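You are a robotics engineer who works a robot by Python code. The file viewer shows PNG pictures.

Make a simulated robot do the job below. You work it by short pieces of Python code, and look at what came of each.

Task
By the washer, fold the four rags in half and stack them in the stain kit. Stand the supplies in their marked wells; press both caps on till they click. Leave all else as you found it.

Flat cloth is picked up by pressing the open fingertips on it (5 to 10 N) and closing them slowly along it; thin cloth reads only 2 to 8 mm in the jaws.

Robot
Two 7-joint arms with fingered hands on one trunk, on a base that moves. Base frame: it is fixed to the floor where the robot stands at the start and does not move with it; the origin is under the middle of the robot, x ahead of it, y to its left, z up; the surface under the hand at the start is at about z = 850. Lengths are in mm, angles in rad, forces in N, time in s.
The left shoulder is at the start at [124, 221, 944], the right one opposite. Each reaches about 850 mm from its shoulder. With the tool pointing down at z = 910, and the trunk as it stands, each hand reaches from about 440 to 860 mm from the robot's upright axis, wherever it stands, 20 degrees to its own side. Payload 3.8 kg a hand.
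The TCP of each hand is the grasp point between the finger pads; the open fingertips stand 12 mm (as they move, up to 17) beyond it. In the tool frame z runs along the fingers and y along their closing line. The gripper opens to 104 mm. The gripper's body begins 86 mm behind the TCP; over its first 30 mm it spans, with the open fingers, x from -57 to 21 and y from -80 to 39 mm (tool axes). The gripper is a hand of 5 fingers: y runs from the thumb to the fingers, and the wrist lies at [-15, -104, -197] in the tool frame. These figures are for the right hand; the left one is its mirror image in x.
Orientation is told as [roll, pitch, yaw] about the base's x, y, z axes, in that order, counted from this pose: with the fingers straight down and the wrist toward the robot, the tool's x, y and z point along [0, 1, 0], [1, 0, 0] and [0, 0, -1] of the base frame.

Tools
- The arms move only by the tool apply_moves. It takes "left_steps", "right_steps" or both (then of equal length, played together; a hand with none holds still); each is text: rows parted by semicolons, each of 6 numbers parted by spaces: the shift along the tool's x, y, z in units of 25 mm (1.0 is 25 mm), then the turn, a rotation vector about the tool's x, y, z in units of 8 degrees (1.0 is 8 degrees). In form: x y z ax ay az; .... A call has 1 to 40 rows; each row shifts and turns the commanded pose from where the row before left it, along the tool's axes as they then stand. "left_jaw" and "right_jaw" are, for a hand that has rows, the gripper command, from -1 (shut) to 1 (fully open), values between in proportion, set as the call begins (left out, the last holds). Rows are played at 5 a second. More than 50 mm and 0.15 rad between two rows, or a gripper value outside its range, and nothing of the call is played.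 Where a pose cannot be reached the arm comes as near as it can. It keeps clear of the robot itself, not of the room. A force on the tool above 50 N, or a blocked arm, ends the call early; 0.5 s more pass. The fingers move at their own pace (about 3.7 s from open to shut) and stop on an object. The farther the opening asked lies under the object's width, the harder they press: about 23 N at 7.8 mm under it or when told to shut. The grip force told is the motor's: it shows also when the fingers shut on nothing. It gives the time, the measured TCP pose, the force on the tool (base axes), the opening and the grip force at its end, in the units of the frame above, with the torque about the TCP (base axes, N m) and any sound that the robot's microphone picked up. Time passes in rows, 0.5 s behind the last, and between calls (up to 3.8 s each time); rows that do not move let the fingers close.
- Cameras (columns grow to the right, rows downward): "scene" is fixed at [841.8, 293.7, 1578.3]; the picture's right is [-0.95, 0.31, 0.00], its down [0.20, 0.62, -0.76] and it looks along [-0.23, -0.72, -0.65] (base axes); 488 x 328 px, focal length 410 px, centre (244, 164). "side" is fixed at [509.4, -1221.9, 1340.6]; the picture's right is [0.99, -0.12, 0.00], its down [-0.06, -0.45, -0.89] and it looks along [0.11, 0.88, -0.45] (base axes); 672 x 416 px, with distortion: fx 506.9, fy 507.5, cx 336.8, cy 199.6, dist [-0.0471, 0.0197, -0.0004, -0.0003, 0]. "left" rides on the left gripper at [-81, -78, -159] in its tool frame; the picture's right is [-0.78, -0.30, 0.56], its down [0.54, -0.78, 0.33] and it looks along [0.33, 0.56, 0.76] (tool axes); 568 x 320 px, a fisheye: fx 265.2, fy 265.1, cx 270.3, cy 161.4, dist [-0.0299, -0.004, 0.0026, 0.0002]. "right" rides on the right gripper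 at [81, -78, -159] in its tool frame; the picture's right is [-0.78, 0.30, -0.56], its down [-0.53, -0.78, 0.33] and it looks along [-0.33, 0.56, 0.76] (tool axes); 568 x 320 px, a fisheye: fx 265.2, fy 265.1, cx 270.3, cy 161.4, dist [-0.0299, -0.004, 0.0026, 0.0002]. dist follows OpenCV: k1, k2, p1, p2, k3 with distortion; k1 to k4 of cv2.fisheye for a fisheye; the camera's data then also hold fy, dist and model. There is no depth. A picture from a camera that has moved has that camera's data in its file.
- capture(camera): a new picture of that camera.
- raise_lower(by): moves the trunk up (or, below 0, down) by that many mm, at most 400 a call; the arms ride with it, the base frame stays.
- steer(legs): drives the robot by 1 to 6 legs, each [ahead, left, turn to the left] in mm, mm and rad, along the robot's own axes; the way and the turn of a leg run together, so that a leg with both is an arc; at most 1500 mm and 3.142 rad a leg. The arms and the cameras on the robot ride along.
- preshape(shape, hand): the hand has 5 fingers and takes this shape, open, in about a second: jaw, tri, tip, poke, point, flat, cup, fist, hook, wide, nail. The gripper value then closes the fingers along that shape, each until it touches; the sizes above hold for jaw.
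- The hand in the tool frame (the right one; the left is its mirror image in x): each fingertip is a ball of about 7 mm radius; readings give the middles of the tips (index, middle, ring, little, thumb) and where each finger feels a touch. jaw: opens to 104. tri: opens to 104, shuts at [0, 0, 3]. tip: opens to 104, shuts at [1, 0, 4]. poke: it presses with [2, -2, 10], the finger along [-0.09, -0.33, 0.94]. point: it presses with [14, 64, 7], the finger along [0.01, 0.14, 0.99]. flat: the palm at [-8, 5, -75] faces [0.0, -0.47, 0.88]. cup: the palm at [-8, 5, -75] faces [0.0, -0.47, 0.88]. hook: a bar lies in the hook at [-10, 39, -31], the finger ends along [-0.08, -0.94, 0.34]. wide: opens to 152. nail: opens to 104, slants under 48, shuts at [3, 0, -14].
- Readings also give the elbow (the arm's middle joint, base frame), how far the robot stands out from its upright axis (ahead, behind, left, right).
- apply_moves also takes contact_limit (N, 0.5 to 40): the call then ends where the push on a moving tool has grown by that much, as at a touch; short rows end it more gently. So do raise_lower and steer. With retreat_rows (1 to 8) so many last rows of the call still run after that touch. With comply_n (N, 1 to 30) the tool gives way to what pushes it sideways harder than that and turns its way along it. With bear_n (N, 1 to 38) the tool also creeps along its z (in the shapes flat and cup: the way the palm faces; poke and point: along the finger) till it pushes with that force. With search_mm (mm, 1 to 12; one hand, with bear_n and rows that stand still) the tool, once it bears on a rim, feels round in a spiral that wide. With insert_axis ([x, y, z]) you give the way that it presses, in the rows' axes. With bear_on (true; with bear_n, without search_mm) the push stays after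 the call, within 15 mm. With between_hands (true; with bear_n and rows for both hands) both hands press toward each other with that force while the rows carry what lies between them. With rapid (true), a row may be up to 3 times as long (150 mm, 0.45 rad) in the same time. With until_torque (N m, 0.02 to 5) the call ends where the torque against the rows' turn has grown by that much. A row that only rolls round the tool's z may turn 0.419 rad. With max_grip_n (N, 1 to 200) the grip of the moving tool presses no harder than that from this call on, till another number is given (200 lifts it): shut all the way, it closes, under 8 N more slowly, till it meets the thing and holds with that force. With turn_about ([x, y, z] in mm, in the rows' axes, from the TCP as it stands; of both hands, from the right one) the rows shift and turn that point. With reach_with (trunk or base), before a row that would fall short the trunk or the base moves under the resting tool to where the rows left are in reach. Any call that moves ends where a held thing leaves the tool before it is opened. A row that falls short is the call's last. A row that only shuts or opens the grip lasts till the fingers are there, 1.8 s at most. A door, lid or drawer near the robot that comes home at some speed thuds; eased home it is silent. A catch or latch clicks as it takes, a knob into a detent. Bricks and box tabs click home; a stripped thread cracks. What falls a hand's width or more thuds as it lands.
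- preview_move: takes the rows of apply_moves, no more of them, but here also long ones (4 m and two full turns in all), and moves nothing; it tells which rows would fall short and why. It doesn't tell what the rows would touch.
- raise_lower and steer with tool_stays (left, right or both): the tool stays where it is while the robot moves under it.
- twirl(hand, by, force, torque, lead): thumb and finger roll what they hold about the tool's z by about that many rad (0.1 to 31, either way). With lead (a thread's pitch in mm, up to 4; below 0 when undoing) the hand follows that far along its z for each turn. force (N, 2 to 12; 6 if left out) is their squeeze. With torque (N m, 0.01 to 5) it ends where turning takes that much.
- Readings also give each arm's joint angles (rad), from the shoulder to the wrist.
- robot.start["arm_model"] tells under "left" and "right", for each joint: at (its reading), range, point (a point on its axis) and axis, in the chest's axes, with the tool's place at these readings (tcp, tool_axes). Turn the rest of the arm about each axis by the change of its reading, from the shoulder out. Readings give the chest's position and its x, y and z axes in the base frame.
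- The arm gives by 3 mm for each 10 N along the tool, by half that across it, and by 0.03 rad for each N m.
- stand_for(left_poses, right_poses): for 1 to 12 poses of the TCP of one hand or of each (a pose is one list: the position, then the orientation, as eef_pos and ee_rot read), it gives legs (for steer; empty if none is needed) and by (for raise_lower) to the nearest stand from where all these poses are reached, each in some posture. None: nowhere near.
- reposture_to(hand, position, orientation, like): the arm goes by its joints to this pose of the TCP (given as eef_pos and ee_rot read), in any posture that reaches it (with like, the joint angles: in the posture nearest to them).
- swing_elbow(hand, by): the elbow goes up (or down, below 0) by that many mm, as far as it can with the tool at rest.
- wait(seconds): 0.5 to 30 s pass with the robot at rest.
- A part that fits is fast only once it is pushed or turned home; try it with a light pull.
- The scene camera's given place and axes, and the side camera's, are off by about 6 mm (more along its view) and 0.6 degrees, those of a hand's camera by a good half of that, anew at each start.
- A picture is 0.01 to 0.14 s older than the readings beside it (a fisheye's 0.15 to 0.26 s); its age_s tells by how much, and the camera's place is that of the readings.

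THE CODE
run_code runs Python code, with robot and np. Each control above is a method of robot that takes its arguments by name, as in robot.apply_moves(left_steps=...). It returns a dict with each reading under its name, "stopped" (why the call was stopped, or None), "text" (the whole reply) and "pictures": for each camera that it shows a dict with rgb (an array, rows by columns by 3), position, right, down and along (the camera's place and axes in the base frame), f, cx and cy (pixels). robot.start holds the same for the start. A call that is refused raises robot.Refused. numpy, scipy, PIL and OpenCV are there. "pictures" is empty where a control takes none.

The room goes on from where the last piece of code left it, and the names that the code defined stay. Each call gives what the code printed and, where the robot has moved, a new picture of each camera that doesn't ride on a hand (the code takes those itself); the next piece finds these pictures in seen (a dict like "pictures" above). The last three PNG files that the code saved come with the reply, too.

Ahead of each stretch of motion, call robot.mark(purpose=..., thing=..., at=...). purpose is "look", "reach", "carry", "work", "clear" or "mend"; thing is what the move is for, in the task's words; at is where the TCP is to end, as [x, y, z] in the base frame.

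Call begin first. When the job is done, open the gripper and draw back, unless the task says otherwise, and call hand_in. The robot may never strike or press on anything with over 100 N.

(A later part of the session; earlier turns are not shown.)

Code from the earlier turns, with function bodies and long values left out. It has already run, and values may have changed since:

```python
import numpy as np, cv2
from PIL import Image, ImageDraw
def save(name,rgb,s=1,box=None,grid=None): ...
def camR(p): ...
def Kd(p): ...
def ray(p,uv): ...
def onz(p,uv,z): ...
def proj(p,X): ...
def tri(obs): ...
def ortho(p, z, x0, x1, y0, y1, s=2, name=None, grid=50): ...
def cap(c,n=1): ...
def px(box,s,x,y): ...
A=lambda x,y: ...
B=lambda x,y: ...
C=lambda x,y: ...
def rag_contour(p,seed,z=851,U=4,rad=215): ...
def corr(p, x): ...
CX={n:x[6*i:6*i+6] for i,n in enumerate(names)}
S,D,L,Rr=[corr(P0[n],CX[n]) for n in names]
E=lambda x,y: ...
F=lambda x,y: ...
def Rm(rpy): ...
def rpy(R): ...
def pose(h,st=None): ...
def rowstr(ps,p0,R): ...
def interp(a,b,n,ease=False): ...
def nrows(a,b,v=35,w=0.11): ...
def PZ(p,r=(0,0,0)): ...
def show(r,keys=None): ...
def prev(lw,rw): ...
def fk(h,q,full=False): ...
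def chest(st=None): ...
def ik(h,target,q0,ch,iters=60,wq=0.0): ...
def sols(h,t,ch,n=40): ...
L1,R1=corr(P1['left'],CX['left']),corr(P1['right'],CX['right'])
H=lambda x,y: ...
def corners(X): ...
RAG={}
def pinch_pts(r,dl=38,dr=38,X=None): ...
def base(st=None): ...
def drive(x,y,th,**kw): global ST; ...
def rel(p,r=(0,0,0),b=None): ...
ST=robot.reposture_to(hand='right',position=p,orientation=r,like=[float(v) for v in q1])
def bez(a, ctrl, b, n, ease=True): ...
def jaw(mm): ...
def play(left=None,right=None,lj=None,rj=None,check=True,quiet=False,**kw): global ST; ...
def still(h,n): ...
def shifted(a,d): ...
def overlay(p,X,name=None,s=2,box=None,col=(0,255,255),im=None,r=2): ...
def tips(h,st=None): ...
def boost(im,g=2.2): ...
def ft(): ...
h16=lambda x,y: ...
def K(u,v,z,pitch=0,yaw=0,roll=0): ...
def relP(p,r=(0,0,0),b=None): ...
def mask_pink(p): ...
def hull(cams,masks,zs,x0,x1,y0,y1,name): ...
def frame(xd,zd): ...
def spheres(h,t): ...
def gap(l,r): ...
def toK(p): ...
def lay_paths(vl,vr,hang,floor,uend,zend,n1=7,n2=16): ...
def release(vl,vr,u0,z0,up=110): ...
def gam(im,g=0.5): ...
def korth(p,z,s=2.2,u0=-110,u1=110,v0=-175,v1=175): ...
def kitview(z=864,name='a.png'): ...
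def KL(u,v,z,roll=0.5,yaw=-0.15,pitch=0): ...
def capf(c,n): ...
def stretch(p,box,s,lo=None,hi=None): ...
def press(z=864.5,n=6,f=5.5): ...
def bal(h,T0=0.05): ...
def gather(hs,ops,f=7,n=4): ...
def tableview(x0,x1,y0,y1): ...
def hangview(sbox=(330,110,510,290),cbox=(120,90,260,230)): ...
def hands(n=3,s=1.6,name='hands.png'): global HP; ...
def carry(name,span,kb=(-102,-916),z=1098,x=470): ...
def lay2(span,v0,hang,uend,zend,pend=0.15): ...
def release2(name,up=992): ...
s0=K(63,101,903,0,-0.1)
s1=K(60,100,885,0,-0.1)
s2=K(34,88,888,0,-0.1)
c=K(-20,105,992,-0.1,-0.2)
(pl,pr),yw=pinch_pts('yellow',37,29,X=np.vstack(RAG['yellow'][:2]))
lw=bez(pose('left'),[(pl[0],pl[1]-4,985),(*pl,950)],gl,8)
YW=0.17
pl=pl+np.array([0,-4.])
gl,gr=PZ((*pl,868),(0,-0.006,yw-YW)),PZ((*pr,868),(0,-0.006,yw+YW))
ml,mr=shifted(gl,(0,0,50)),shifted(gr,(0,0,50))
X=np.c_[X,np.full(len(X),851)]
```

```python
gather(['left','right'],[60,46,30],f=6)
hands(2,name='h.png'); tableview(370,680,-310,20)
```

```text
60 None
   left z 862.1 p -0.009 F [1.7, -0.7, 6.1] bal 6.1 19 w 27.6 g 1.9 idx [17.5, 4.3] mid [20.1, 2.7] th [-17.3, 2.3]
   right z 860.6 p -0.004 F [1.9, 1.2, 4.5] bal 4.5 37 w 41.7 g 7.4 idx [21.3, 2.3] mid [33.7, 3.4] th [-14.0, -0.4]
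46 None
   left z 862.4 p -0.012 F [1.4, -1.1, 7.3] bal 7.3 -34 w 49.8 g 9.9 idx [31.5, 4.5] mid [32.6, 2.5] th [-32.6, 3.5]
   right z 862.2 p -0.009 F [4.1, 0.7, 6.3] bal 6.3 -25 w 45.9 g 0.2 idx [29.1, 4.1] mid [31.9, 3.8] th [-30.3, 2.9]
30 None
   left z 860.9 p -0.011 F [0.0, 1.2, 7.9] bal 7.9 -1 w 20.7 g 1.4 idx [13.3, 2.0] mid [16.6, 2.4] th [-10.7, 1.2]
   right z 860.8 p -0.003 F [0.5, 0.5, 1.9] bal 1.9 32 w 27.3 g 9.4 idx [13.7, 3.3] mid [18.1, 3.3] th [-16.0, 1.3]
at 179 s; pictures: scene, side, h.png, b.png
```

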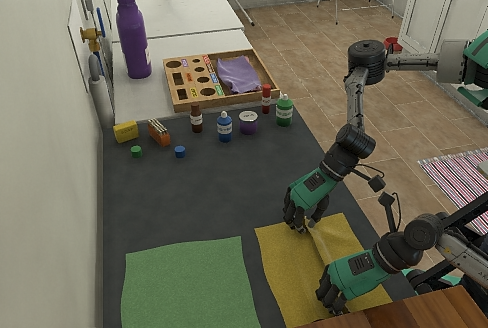

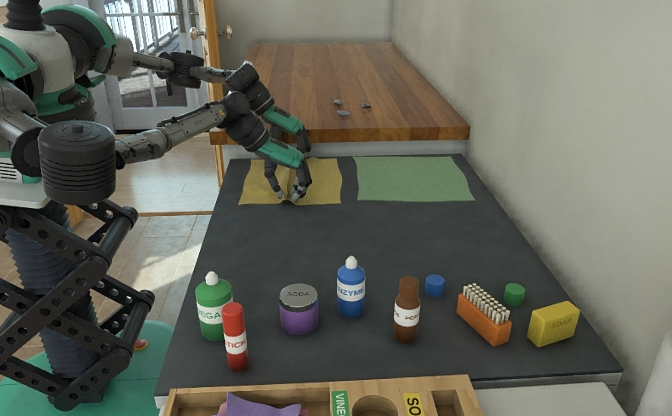

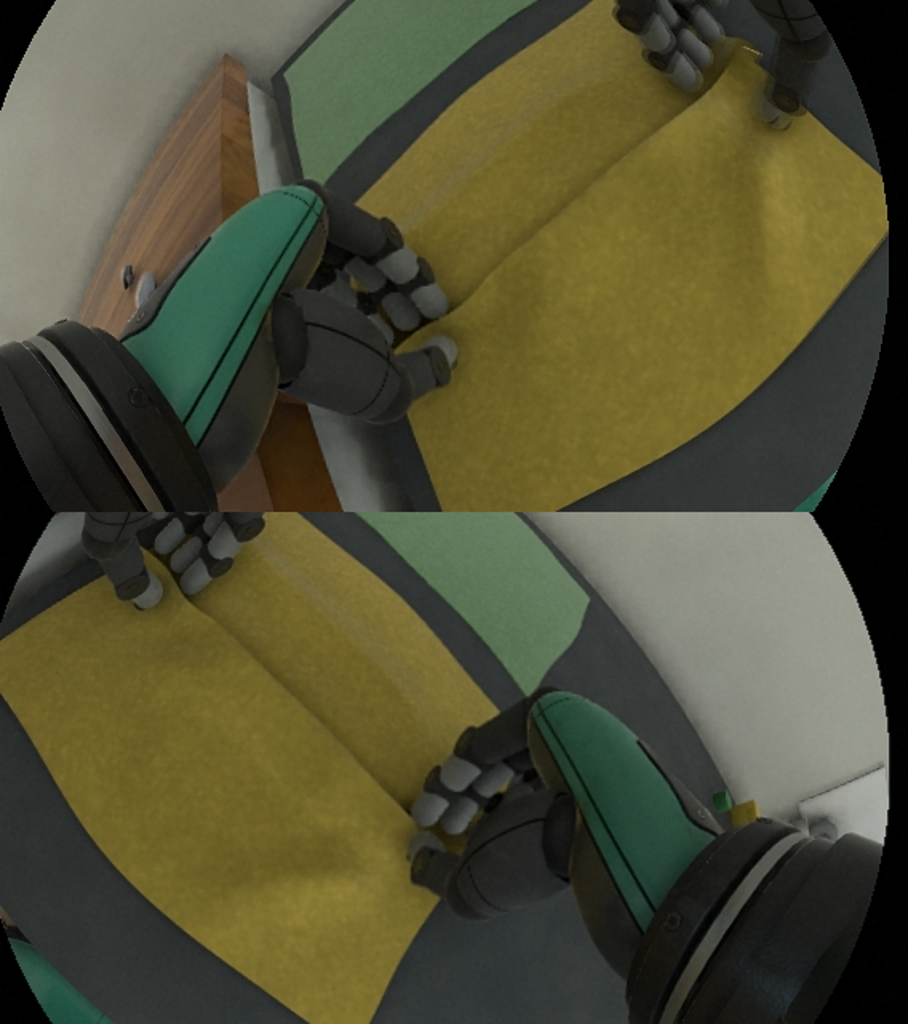

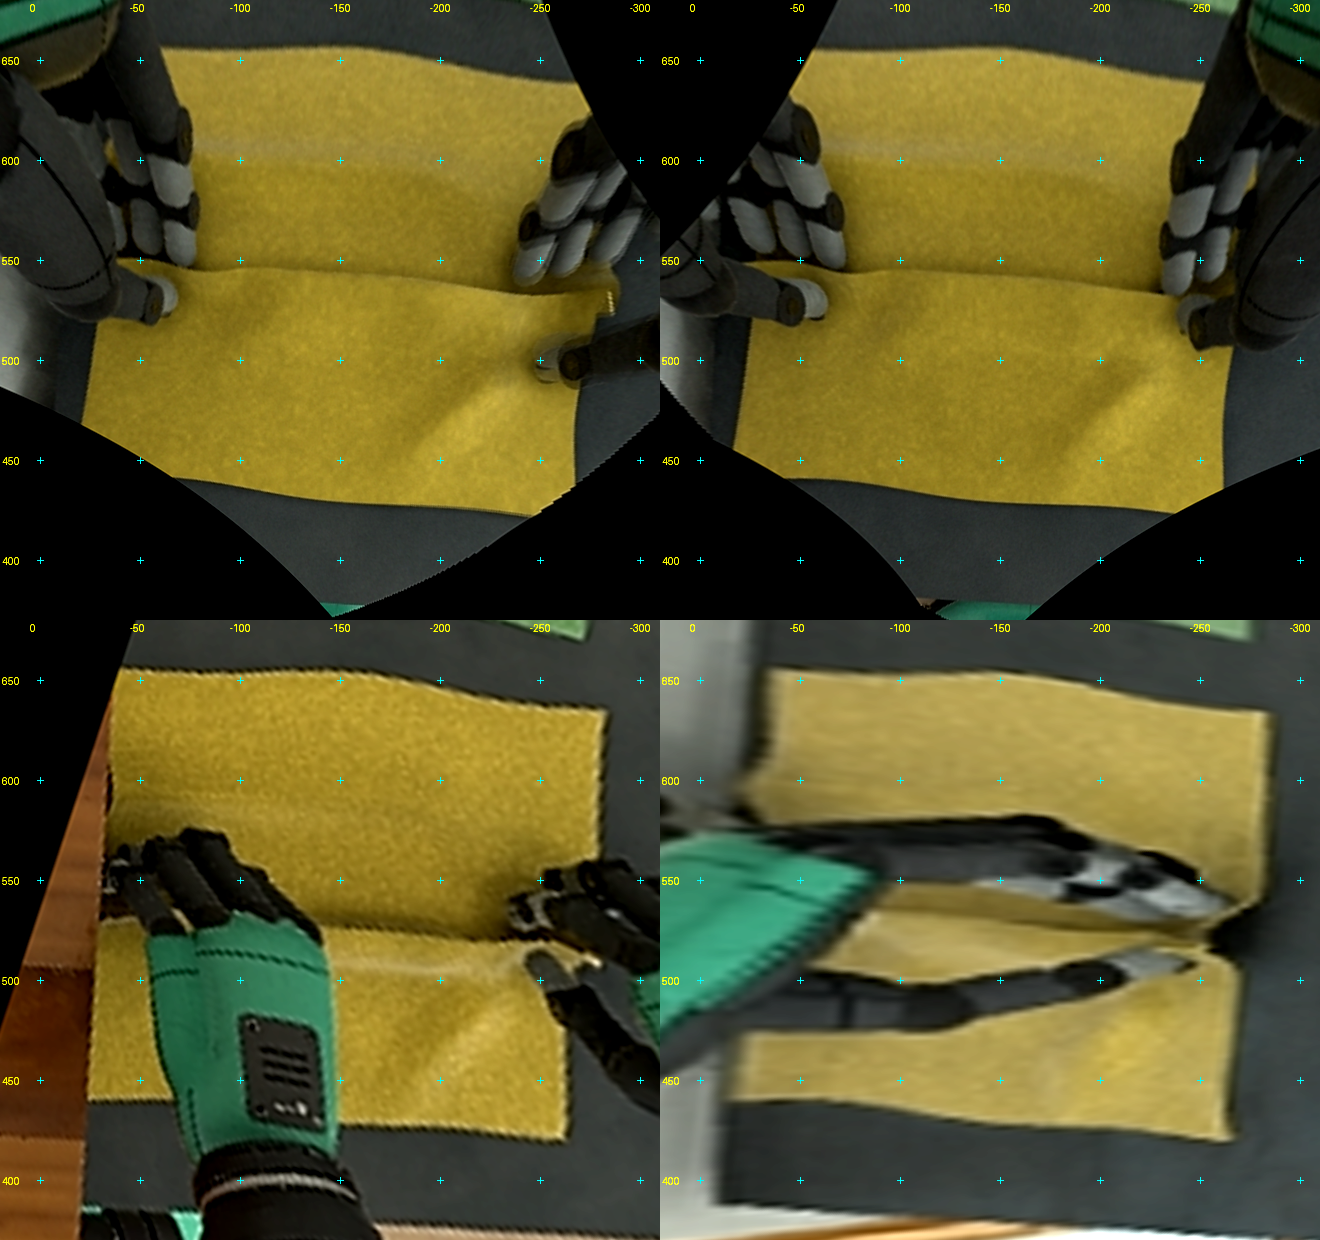

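```python
robot.mark(purpose='work',thing='yellow rag',at=[536,-242,862])
W={}
for h,p,y_ in (('left',(553,-66),yw-YW),('right',(536,-242),yw+YW)):
    a=pose(h); up=shifted(a,(0,0,11)); g1=PZ((*p,877),(0,-0.006,y_)); g2=PZ((*p,865),(0,-0.006,y_))
    W[h]=(interp(a,up,2),interp(up,g1,6)+interp(g1,g2,2))
play(W['left'][0],W['right'][0],check=False,quiet=True)
play(W['left'][1],W['right'][1],jaw(64),jaw(64),check=False)
play(still('left',5),still('right',5),bear_n=5,check=False); print(bal('left'),bal('right',0.02)); ft()
play(still('left',10),still('right',10),-1,-1,bear_n=5,check=False); ft()
hands(2,name='h.png'); tableview(370,680,-310,20)
```

```text
t 181.7 stopped: None
left [553.3, -66.0, 864.6] [0.0, -0.004, -0.213] F [0.4, -0.1, 0.2] T [0.01, 0.06, 0.0] w 64.8 g 0.1 q [1.257, 0.698, -1.178, 1.796, 0.74, -1.285, 0.883] el [269.9, 241.9, 1025.1]
right [536.3, -242.2, 866.0] [-0.005, -0.007, 0.127] F [0.2, 0.0, 0.4] T [0.0, 0.04, 0.01] w 62.7 g 0.0 q [1.503, 0.716, -1.477, 1.812, 0.84, -1.176, 1.019] el [239.9, -536.0, 1073.2]
{"left joints allow a turn about the tool's z of": [2.269, -2.443], "right joints allow a turn about the tool's z of": [2.443, -2.443], 'trunk travel left (down, up)': [-206.0, 251.0], 'robot x, y, heading': [-30.7, -132.4, -0.053], 'stands out': [650.0, 340.0, 460.0, 460.0], 'chest position': [-10.6, -130.8, 1132.2]}
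t 183.2 stopped: None
left [553.4, -66.0, 862.7] [0.0, -0.006, -0.215] F [0.8, 0.3, 5.5] T [0.05, 0.16, -0.01] w 64.5 g 0.0 q [1.253, 0.695, -1.18, 1.792, 0.735, -1.278, 0.881] el [269.0, 241.1, 1023.1]
right [536.1, -242.1, 862.1] [-0.004, -0.005, 0.127] F [0.8, 0.4, 6.1] T [-0.04, 0.27, 0.0] w 64.8 g 0.1 q [1.496, 0.712, -1.477, 1.803, 0.836, -1.169, 1.018] el [240.1, -535.1, 1071.0]
{'left_mean force': [0.57, 0.21, 3.85], 'right_mean force': [0.35, -0.04, 3.41], "left joints allow a turn about the tool's z of": [2.269, -2.443], "right joints allow a turn about the tool's z of": [2.443, -2.443], 'trunk travel left (down, up)': [-206.0, 251.0], 'robot x, y, heading': [-30.6, -132.4, -0.053], 'stands out': [650.0, 340.0, 460.0, 460.0], 'chest position': [-11.6, -130.7, 1132.4]}
(np.float64(5.5), np.float64(-22.77087199744936)) (np.float64(6.1), np.float64(-43.03465274856073))
['left_fingertips: [[-5.9, 38.7, 4.2], [11.1, 39.1, 4.1], [28.1, 38.9, -0.3], [41.7, 41.0, -11.6], [0.4, -40.2, 2.7]]', 'right_fingertips: [[5.4, 39.0, 4.2], [-11.2, 39.4, 3.9], [-27.7, 39.6, -0.5], [-42.3, 40.6, -11.6], [-0.3, -39.9, 3.2]]']
t 189.0 stopped: None
left [552.4, -66.4, 864.8] [0.0, -0.008, -0.215] F [0.1, 0.0, 4.8] T [-0.01, 0.05, -0.01] w 0.0 g 23.1 q [1.253, 0.698, -1.176, 1.798, 0.735, -1.281, 0.883] el [269.1, 241.9, 1024.1]
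right [534.6, -242.2, 861.1] [-0.004, -0.009, 0.129] F [-2.1, 0.1, 5.1] T [-0.02, 0.09, 0.02] w 7.2 g 23.3 q [1.492, 0.716, -1.478, 1.81, 0.829, -1.168, 1.023] el [238.9, -536.1, 1071.2]
{'left_mean force': [-0.06, 0.07, 4.92], 'right_mean force': [-1.97, -0.03, 5.0], "left joints allow a turn about the tool's z of": [2.269, -2.443], "right joints allow a turn about the tool's z of": [2.443, -2.443], 'trunk travel left (down, up)': [-206.0, 251.0], 'robot x, y, heading': [-30.7, -132.4, -0.053], 'stands out': [630.0, 340.0, 460.0, 460.0], 'chest position': [-12.1, -130.8, 1132.4]}
['left_fingertips: [[-7.1, 9.0, 5.0], [11.0, 0.1, 2.3], [27.1, -0.7, -0.3], [43.6, 40.6, -11.8], [-3.9, -6.2, 1.9]]', 'right_fingertips: [[6.3, 2.3, 4.0], [-11.1, 10.7, 1.1], [-28.5, 1.0, 1.6], [-42.4, 40.0, -12.0], [1.0, -10.7, 1.3]]']
at 189 s; pictures: scene, side, h.png, b.png
```

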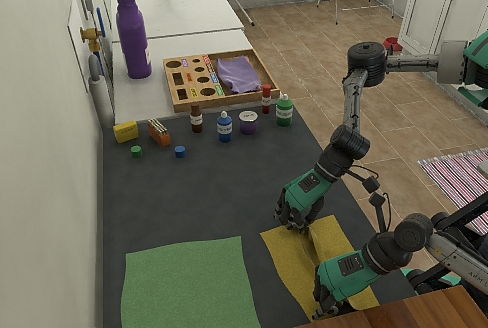

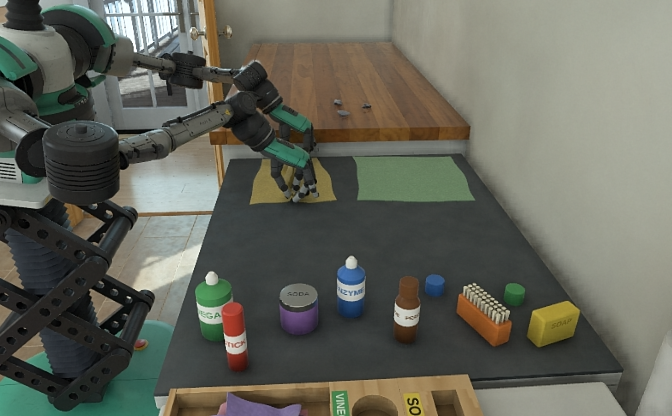

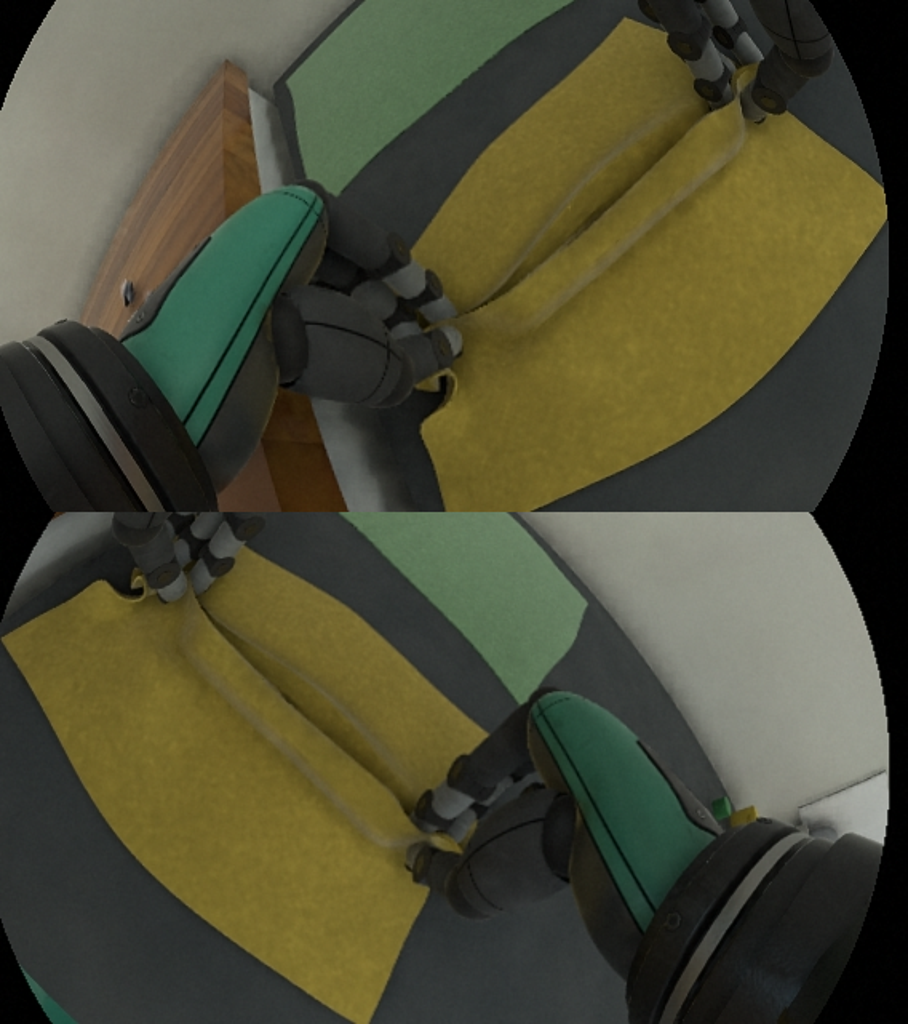

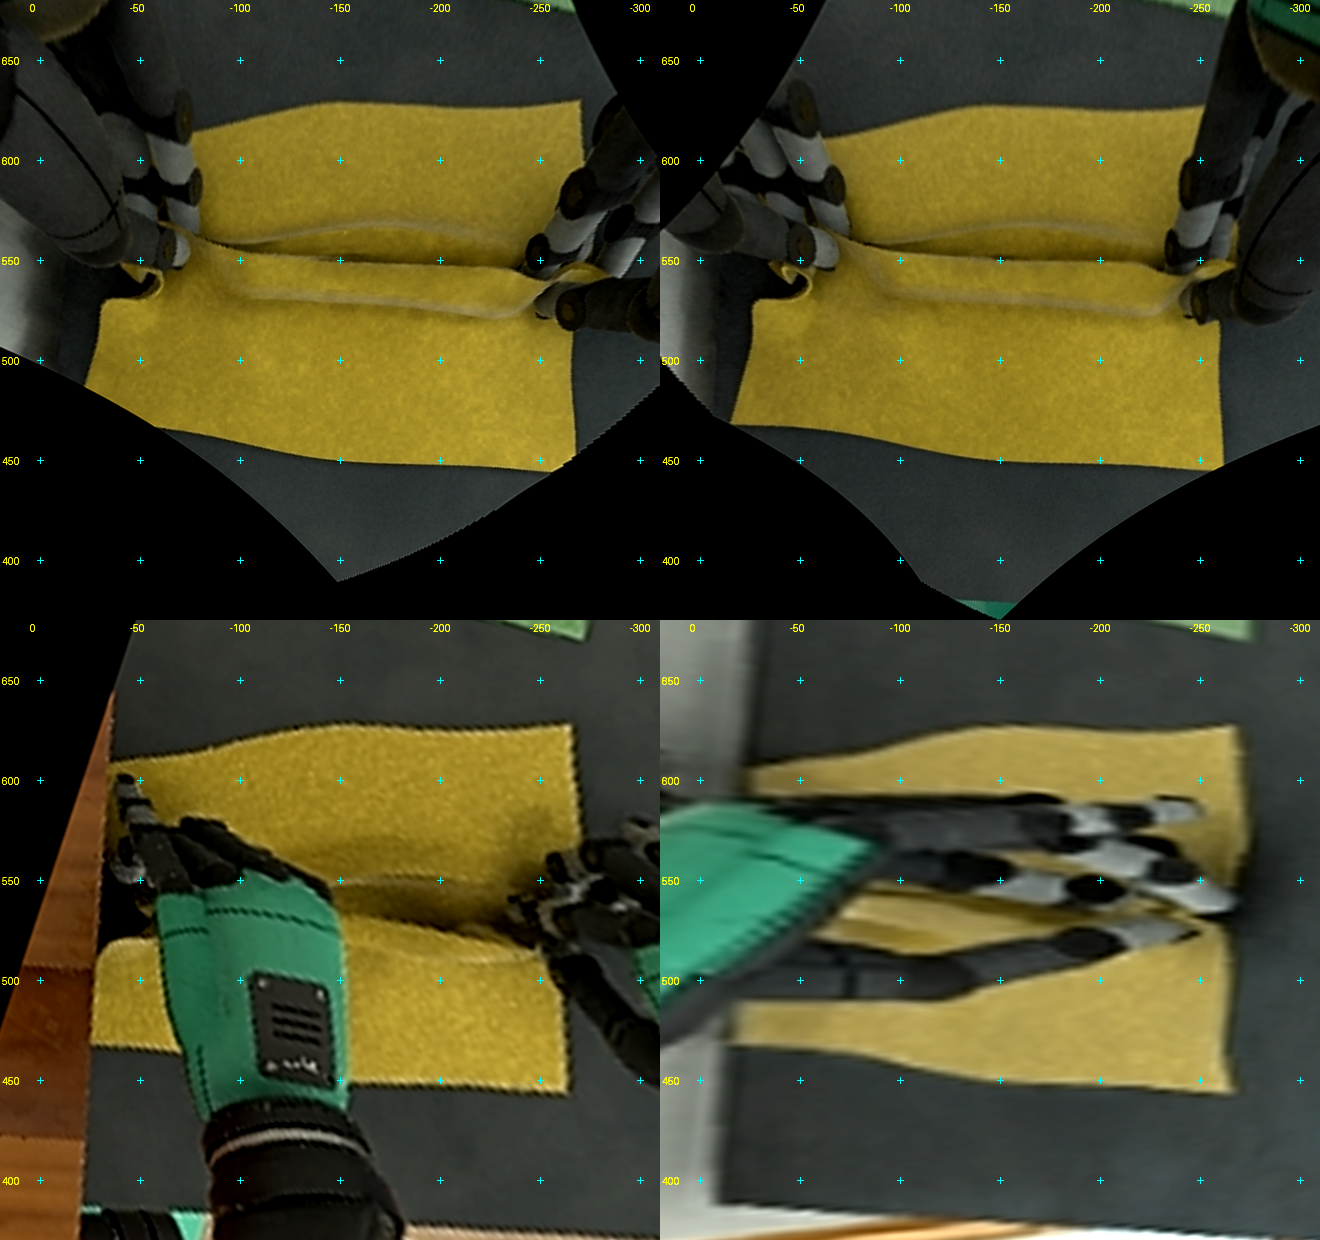

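```python
robot.mark(purpose='work',thing='yellow rag',at=[525,-262,1005])
a,b=pose('left'),pose('right'); span=np.linalg.norm((a[0]-b[0])[:2]); print(span)
l2=PZ((535,-86,1005),(0,0,-0.055-YW)); r2=PZ((535-0.055*span,-86-span*0.998,1005),(0,0,-0.055+YW))
play(bez(a,[(552,-68,930)],l2,10),bez(b,[(535,-244,930)],r2,10)); ft()
hangview((220,70,370,220),(250,150,400,310))
```

```text
176.69883983773067
t 191.5 stopped: None
left [535.5, -85.9, 1001.0] [0.004, 0.003, -0.223] F [0.2, -0.1, -0.1] T [0.01, 0.03, -0.01] w 0.0 g 22.9 q [1.477, 0.62, -1.056, 1.833, 0.932, -1.569, 0.859] el [297.1, 222.0, 1075.1]
right [527.0, -262.5, 1002.4] [0.004, 0.004, 0.113] F [0.2, 0.1, 0.1] T [-0.01, 0.03, 0.0] w 6.9 g 22.9 q [1.7, 0.764, -1.312, 1.85, 1.108, -1.396, 0.902] el [236.0, -547.9, 1124.1]
{"left joints allow a turn about the tool's z of": [2.269, -2.269], "right joints allow a turn about the tool's z of": [2.443, -2.269], 'trunk travel left (down, up)': [-206.0, 251.0], 'robot x, y, heading': [-30.7, -132.4, -0.053], 'stands out': [620.0, 340.0, 450.0, 480.0], 'chest position': [-10.6, -130.8, 1131.8]}
['left_fingertips: [[-7.1, 9.0, 5.0], [11.0, 0.1, 2.3], [27.1, -0.7, -0.3], [43.6, 40.6, -11.8], [-4.1, -4.8, 1.8]]', 'right_fingertips: [[6.3, 2.3, 4.0], [-10.3, 10.4, 1.0], [-26.3, 0.4, 0.8], [-42.4, 40.0, -12.0], [1.0, -10.7, 1.3]]']
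at 192 s; pictures: scene, side, h1.png, a.png
```

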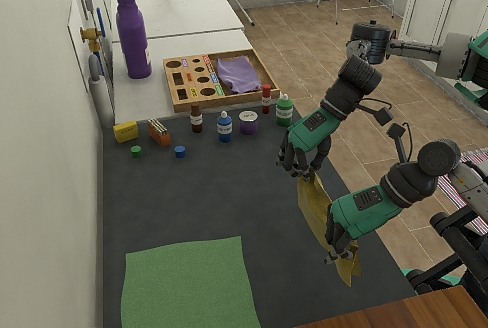

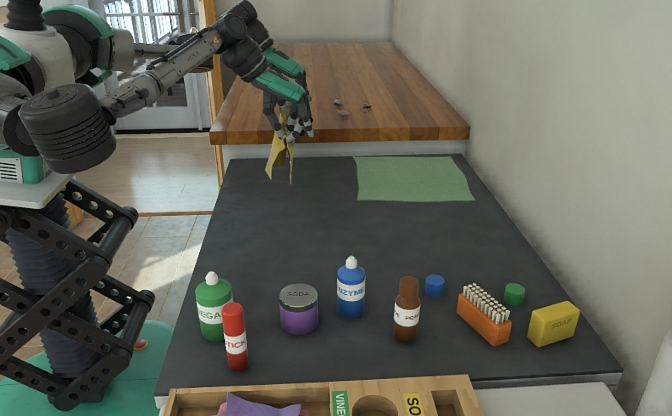

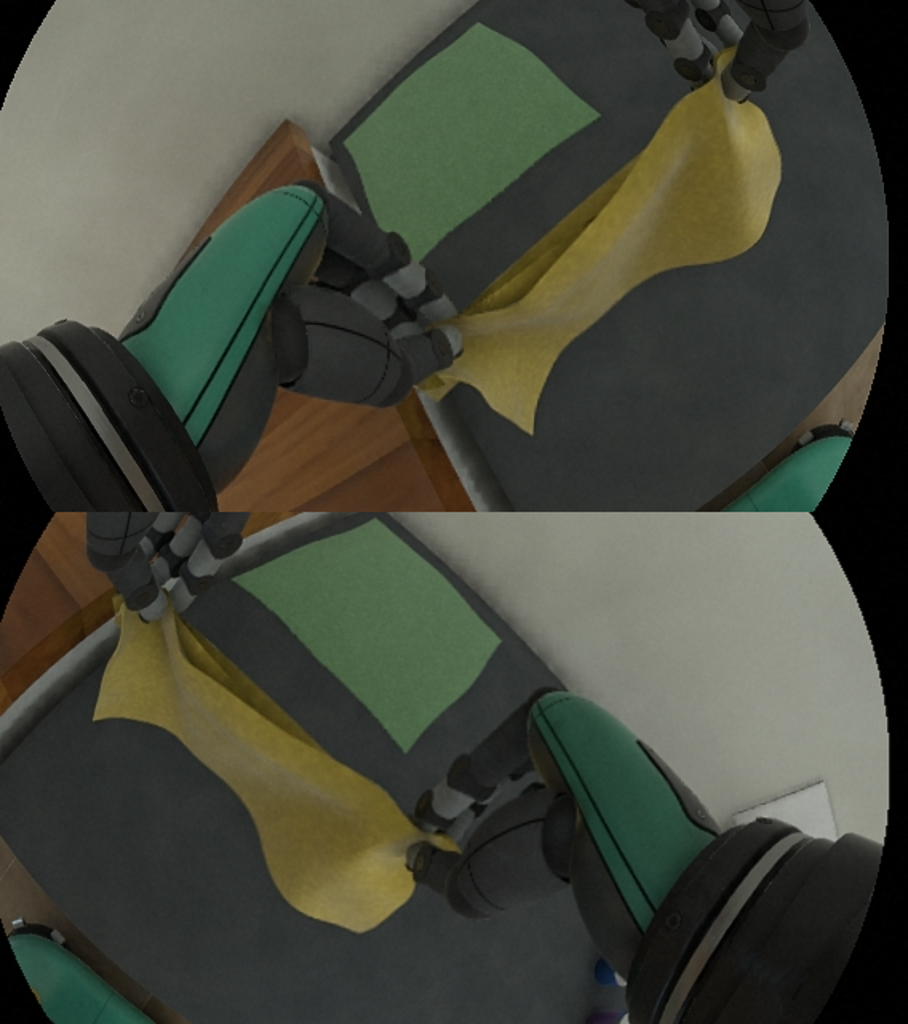

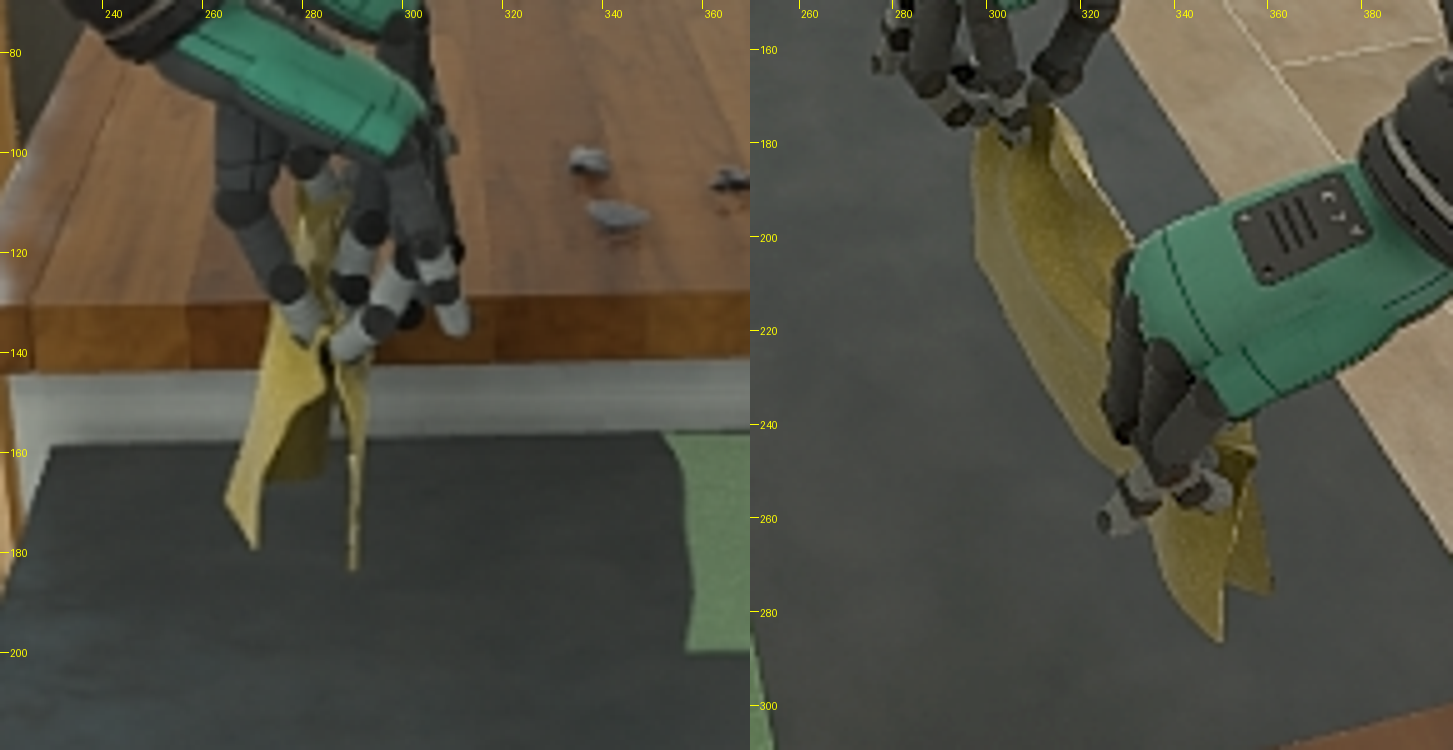

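```python
import inspect
carry('yellow rag',176.7,x=600)
print(toK(pose('left')[0]),toK(pose('right')[0]))
hands(2,name='h.png')
sc=cap('scene',6); sd=cap('side',4)
a=save(None,gam(sc['rgb'],0.8),6,(170,0,320,110),20); b=save(None,sd['rgb'],1.6)
im=Image.new('RGB',(a.width+b.width,max(a.height,b.height))); im.paste(a,(0,0)); im.paste(b,(a.width,0)); im.save('a.png')
```

```text
t 194.2 stopped: None
left [574.5, -72.3, 1098.7] [-0.009, -0.103, -0.224] F [0.2, -0.3, -0.1] T [0.02, 0.01, 0.01] w 0.0 g 22.5 q [1.621, 0.569, -0.962, 1.674, 0.967, -1.588, 0.73] el [307.9, 210.0, 1113.1]
right [563.9, -250.5, 1098.1] [0.0, -0.104, 0.114] F [0.0, 0.1, 0.3] T [-0.01, 0.03, 0.01] w 6.9 g 22.6 q [1.84, 0.646, -1.25, 1.672, 1.133, -1.438, 0.822] el [254.0, -521.1, 1161.0]
{"left joints allow a turn about the tool's z of": [1.92, -1.92], "right joints allow a turn about the tool's z of": [1.92, -1.92], 'trunk travel left (down, up)': [-206.0, 251.0], 'robot x, y, heading': [-30.7, -132.4, -0.053], 'stands out': [650.0, 340.0, 440.0, 450.0], 'chest position': [-10.8, -130.8, 1132.4]}
t 199.3 stopped: None
left [500.5, -847.6, 1098.4] [-0.005, -0.101, -0.223] F [0.3, -0.1, 0.1] T [0.0, 0.06, -0.01] w 0.0 g 23.0 q [1.621, 0.569, -0.962, 1.676, 0.967, -1.592, 0.73] el [234.1, -564.9, 1113.0]
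right [491.0, -1025.3, 1097.6] [0.002, -0.104, 0.114] F [0.1, 0.0, 0.3] T [0.0, 0.04, 0.02] w 6.9 g 22.8 q [1.838, 0.646, -1.25, 1.674, 1.133, -1.436, 0.824] el [182.1, -1296.0, 1161.0]
{'trunk travel left (down, up)': [-206.0, 250.0], 'robot x, y, heading': [-100.6, -906.2, -0.054], 'stands out': [650.0, 340.0, 440.0, 450.0], 'chest position': [-84.0, -906.1, 1132.3]}
['left_fingertips: [[-7.1, 9.0, 5.0], [11.0, 0.1, 2.3], [27.1, -0.7, -0.3], [43.6, 40.6, -11.8], [-4.1, -4.8, 1.8]]', 'right_fingertips: [[6.3, 2.3, 4.0], [-10.3, 10.4, 1.0], [-26.3, 0.4, 0.8], [-42.4, 40.0, -12.0], [1.0, -10.7, 1.3]]']
[  40.41  102.78 1098.4 ] [  40.69  -75.18 1097.6 ]
at 200 s; pictures: scene, side, h.png, a.png
```

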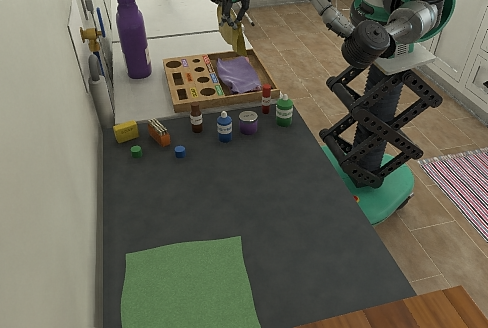

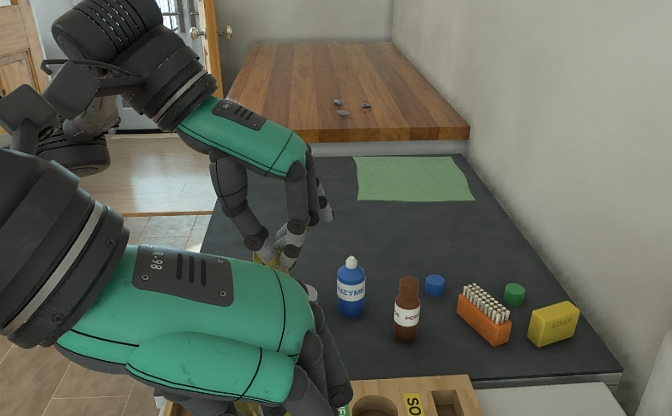

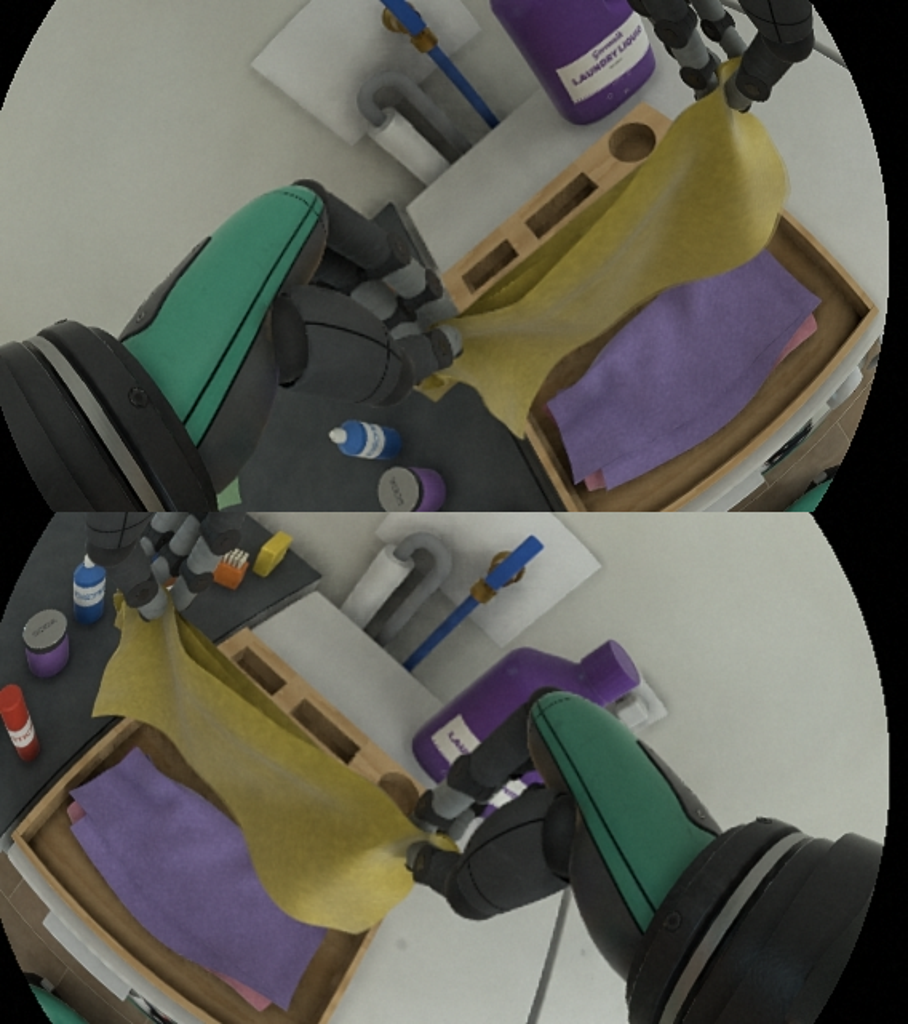

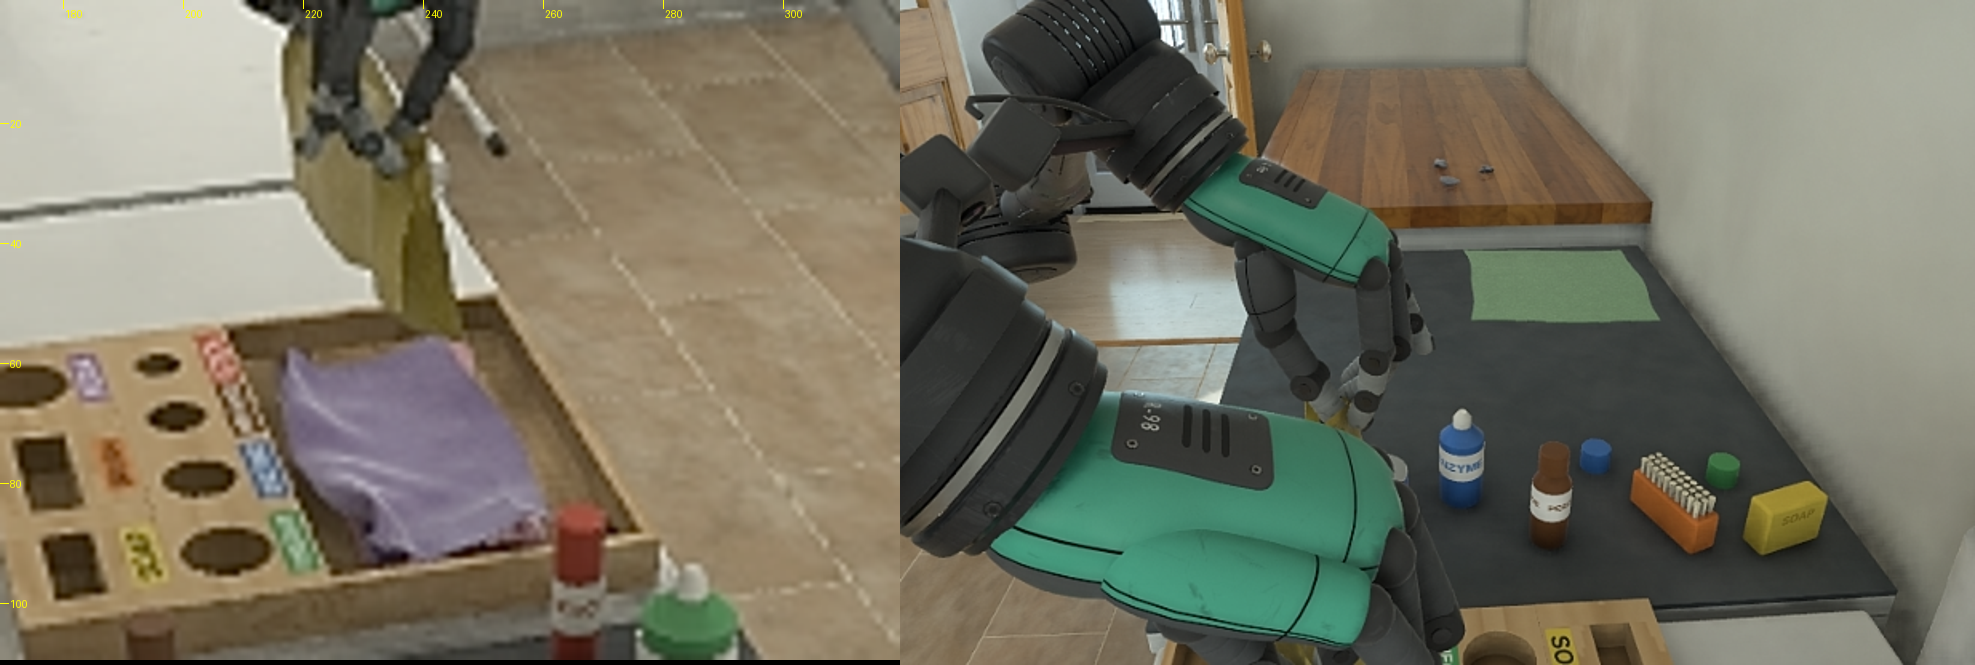

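```python
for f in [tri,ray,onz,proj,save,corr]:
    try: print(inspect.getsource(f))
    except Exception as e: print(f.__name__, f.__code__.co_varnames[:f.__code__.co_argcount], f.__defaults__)
hands(4,name=None)
save('l.png',boost(HP['left']['rgb'],1.5),4,(240,20,520,310),20)
save('r.png',boost(HP['right']['rgb'],1.5),4,(30,30,310,320),20)
```

```text
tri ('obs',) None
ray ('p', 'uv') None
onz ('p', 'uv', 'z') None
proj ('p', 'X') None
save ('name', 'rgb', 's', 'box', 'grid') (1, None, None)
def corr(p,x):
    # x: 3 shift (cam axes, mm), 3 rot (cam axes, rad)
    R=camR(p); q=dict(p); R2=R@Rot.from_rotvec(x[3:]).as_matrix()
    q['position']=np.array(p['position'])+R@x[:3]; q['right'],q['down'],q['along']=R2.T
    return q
at 200 s; pictures: l.png, r.png
```

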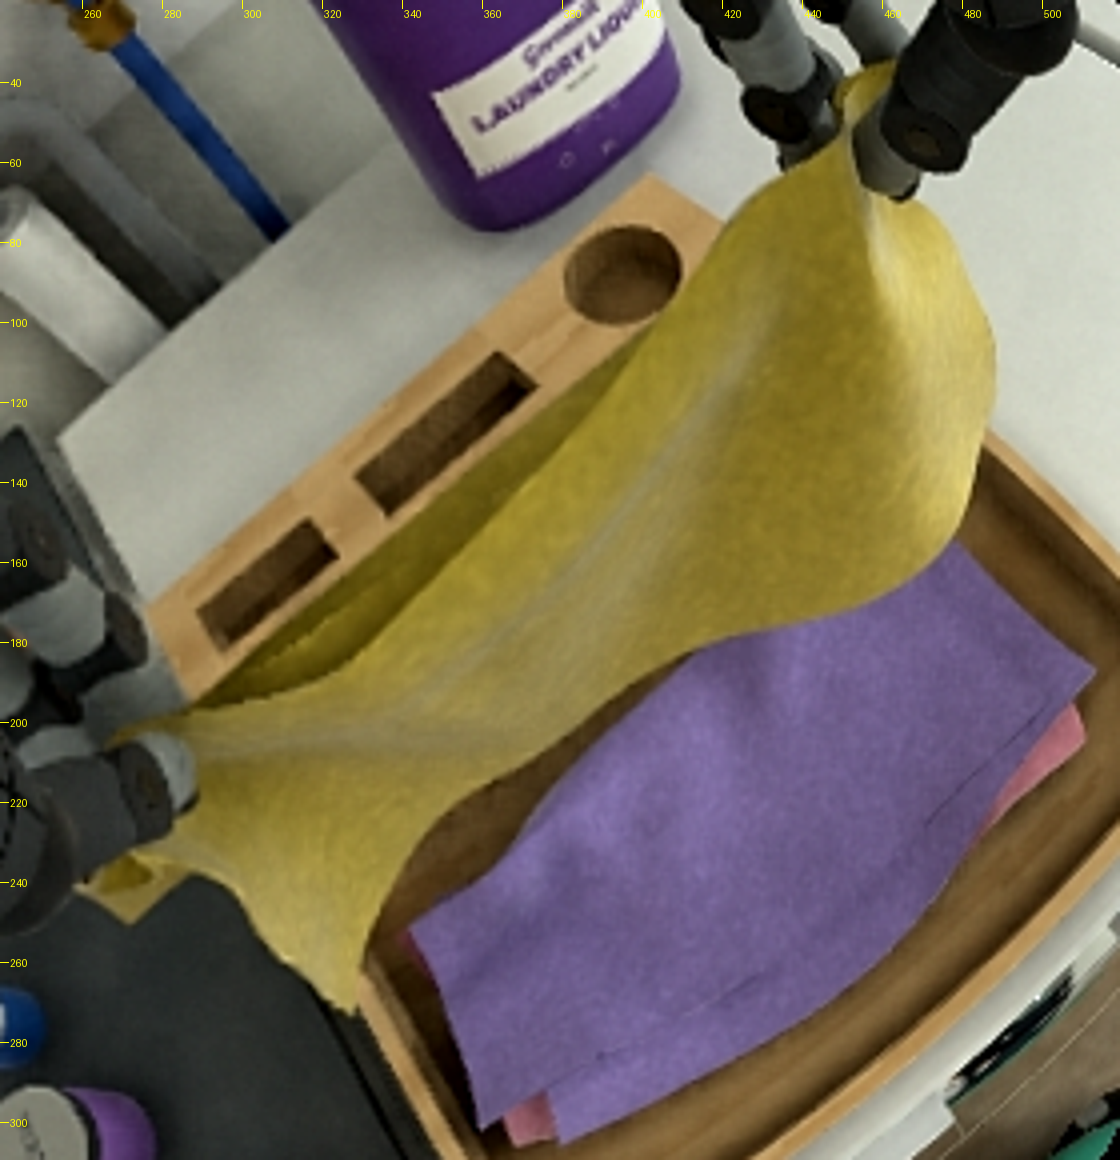

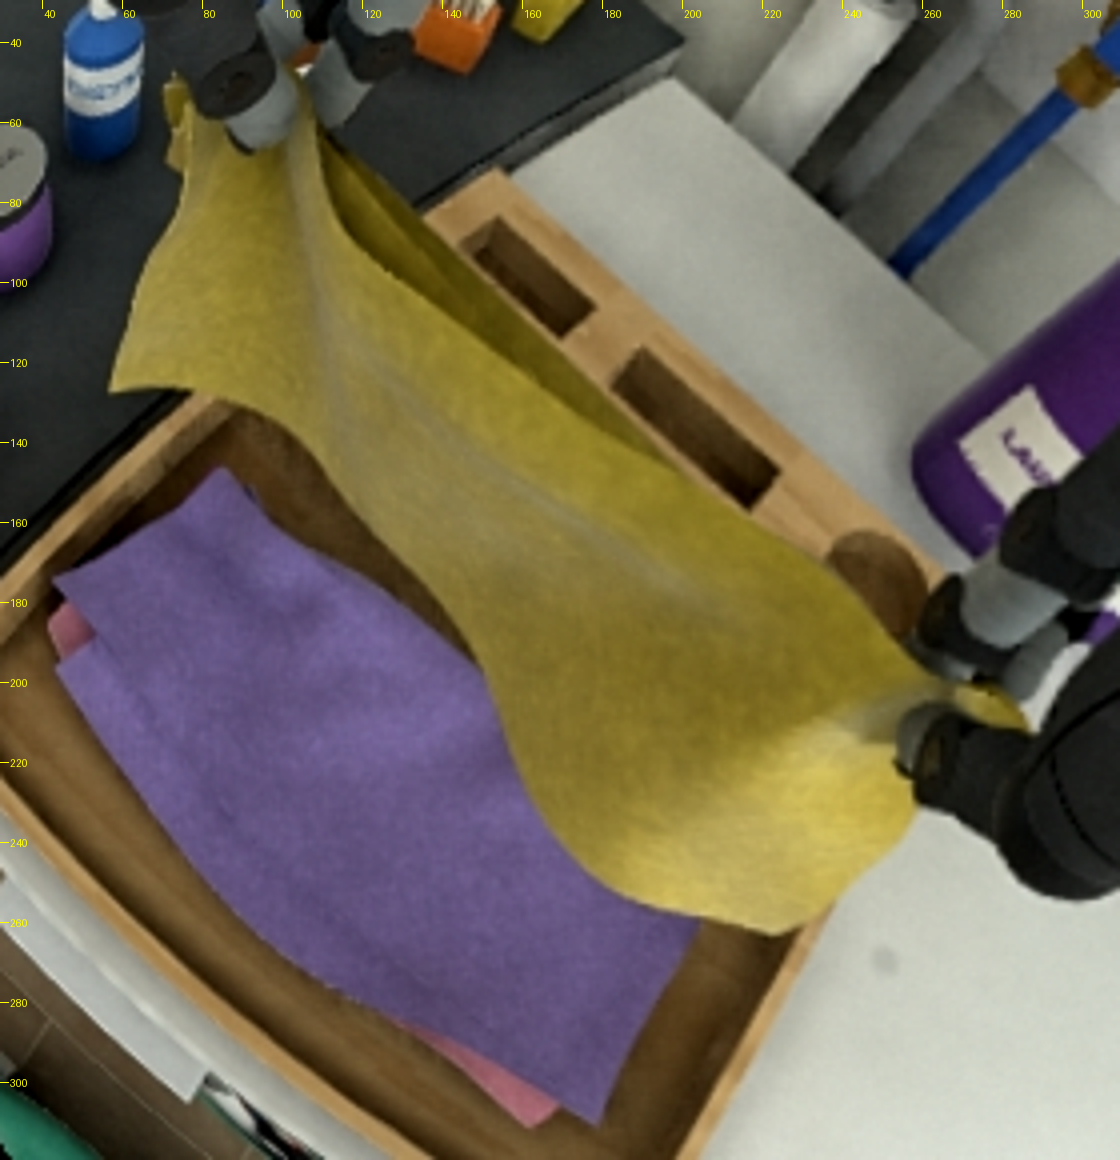

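```python
L=corr(HP['left'],CX['left']); R=corr(HP['right'],CX['right'])
def T(a,b):
    r=tri([(L,a),(R,b)]); 
    X=r[0] if isinstance(r,tuple) else r
    return np.round(toK(X),1), (np.round(r[1],1) if isinstance(r,tuple) else '')
print('near-left corner',T((328,273),(57,127.5)))
print('purple top NL',T((359.5,302),(43,174)))
print('purple bot NL',T((380,305.5),(43.5,196.5)))
print('purple FL',T((342,252),(85,146)))
print('purple NR',T((513,187),(179.5,311)))
print('pink NR',T((511,205),(162.5,311.5)))
print('block corner FL',T((276,171),(154,71.5)))
for uv in [(480,148),(470,162),(450,173),(420,178),(400,190),(380,204),(350,221),(340,235)]:
    print(uv,[np.round(toK(onz(L,uv,z)),0) for z in (1000,1015)])
```

```text
near-left corner (array([   3.8,  115.8, 1012.9]), array([[ 0.4,  0.7],
       [ 0.6, -0.5]]))
purple top NL (array([-25.8, 129.5, 918.6]), array([[-0. , -0.1],
       [-0. ,  0. ]]))
purple bot NL (array([-43.9, 112.6, 905.1]), array([[ 0. ,  0. ],
       [ 0.1, -0.1]]))
purple FL (array([ 47.2, 117.6, 911.8]), array([[-0. , -0.1],
       [-0. ,  0. ]]))
purple NR (array([ -44. , -115. ,  906.3]), array([[-0.2, -0.3],
       [-0.2,  0.2]]))
pink NR (array([-57.6, -96.1, 905.9]), array([[-0.3, -0.5],
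       [-0.4,  0.4]]))
block corner FL (array([210.2, 134.4, 936.2]), array([[ 0.4,  0.5],
       [ 0.5, -0.5]]))
(480, 148) [array([   4.,  -76., 1000.]), array([  -0.,  -69., 1015.])]
(470, 162) [array([   1.,  -57., 1000.]), array([  -2.,  -51., 1015.])]
(450, 173) [array([   9.,  -34., 1000.]), array([   4.,  -29., 1015.])]
(420, 178) [array([  27.,   -8., 1000.]), array([  21.,   -5., 1015.])]
(400, 190) [array([  32.,   15., 1000.]), array([  26.,   17., 1015.])]
(380, 204) [array([  34.,   39., 1000.]), array([  28.,   39., 1015.])]
(350, 221) [array([  40.,   73., 1000.]), array([  34.,   71., 1015.])]
(340, 235) [array([  35.,   90., 1000.]), array([  29.,   86., 1015.])]
at 200 s; pictures: none, as the robot has not moved
```

```python
vl,vr=87.5,-89.5
def lay1(vl,vr,hang,uend,zend,n1=7,n2=18):
    out=[]
    for h,v,yw_ in (('left',vl,-0.2),('right',vr,0.2)):
        top=884.5
        s=K(145,v,top+hang+6,-0.15,yw_); e=K(uend,v,zend,-0.3,yw_*1.1)
        w=bez(pose(h),[K(150,v,top+hang+75)[0],K(172,v,top+hang+14)[0]],s,n1,ease=False)
        w+=bez(s,[K(55,v,top+hang-18)[0],K(uend+35,v,zend+12)[0]],e,n2,ease=False)
        out.append(w)
    return out
LW,RW=lay1(vl,vr,95,-40,892)
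for a,b in zip(LW,RW): print(np.round(toK(a[0])), round(gap(a,b),1))
robot.mark(purpose='carry',thing='yellow rag',at=[float(v) for v in RW[-1][0]])
play(LW[:15],RW[:15])
hands(2,name='h.png')
sc=cap('scene',6)
save('a.png',gam(sc['rgb'],0.8),7,(160,0,300,110),20)
```

```text
Traceback (most recent call last):
  File "code75", line 12, in <module>
    for a,b in zip(LW,RW): print(np.round(toK(a[0])), round(gap(a,b),1))
                                                      ~~~~~^^^^^^^^^^^^
TypeError: type tuple doesn't define __round__ method
at 200 s; pictures: none, as the robot has not moved
```

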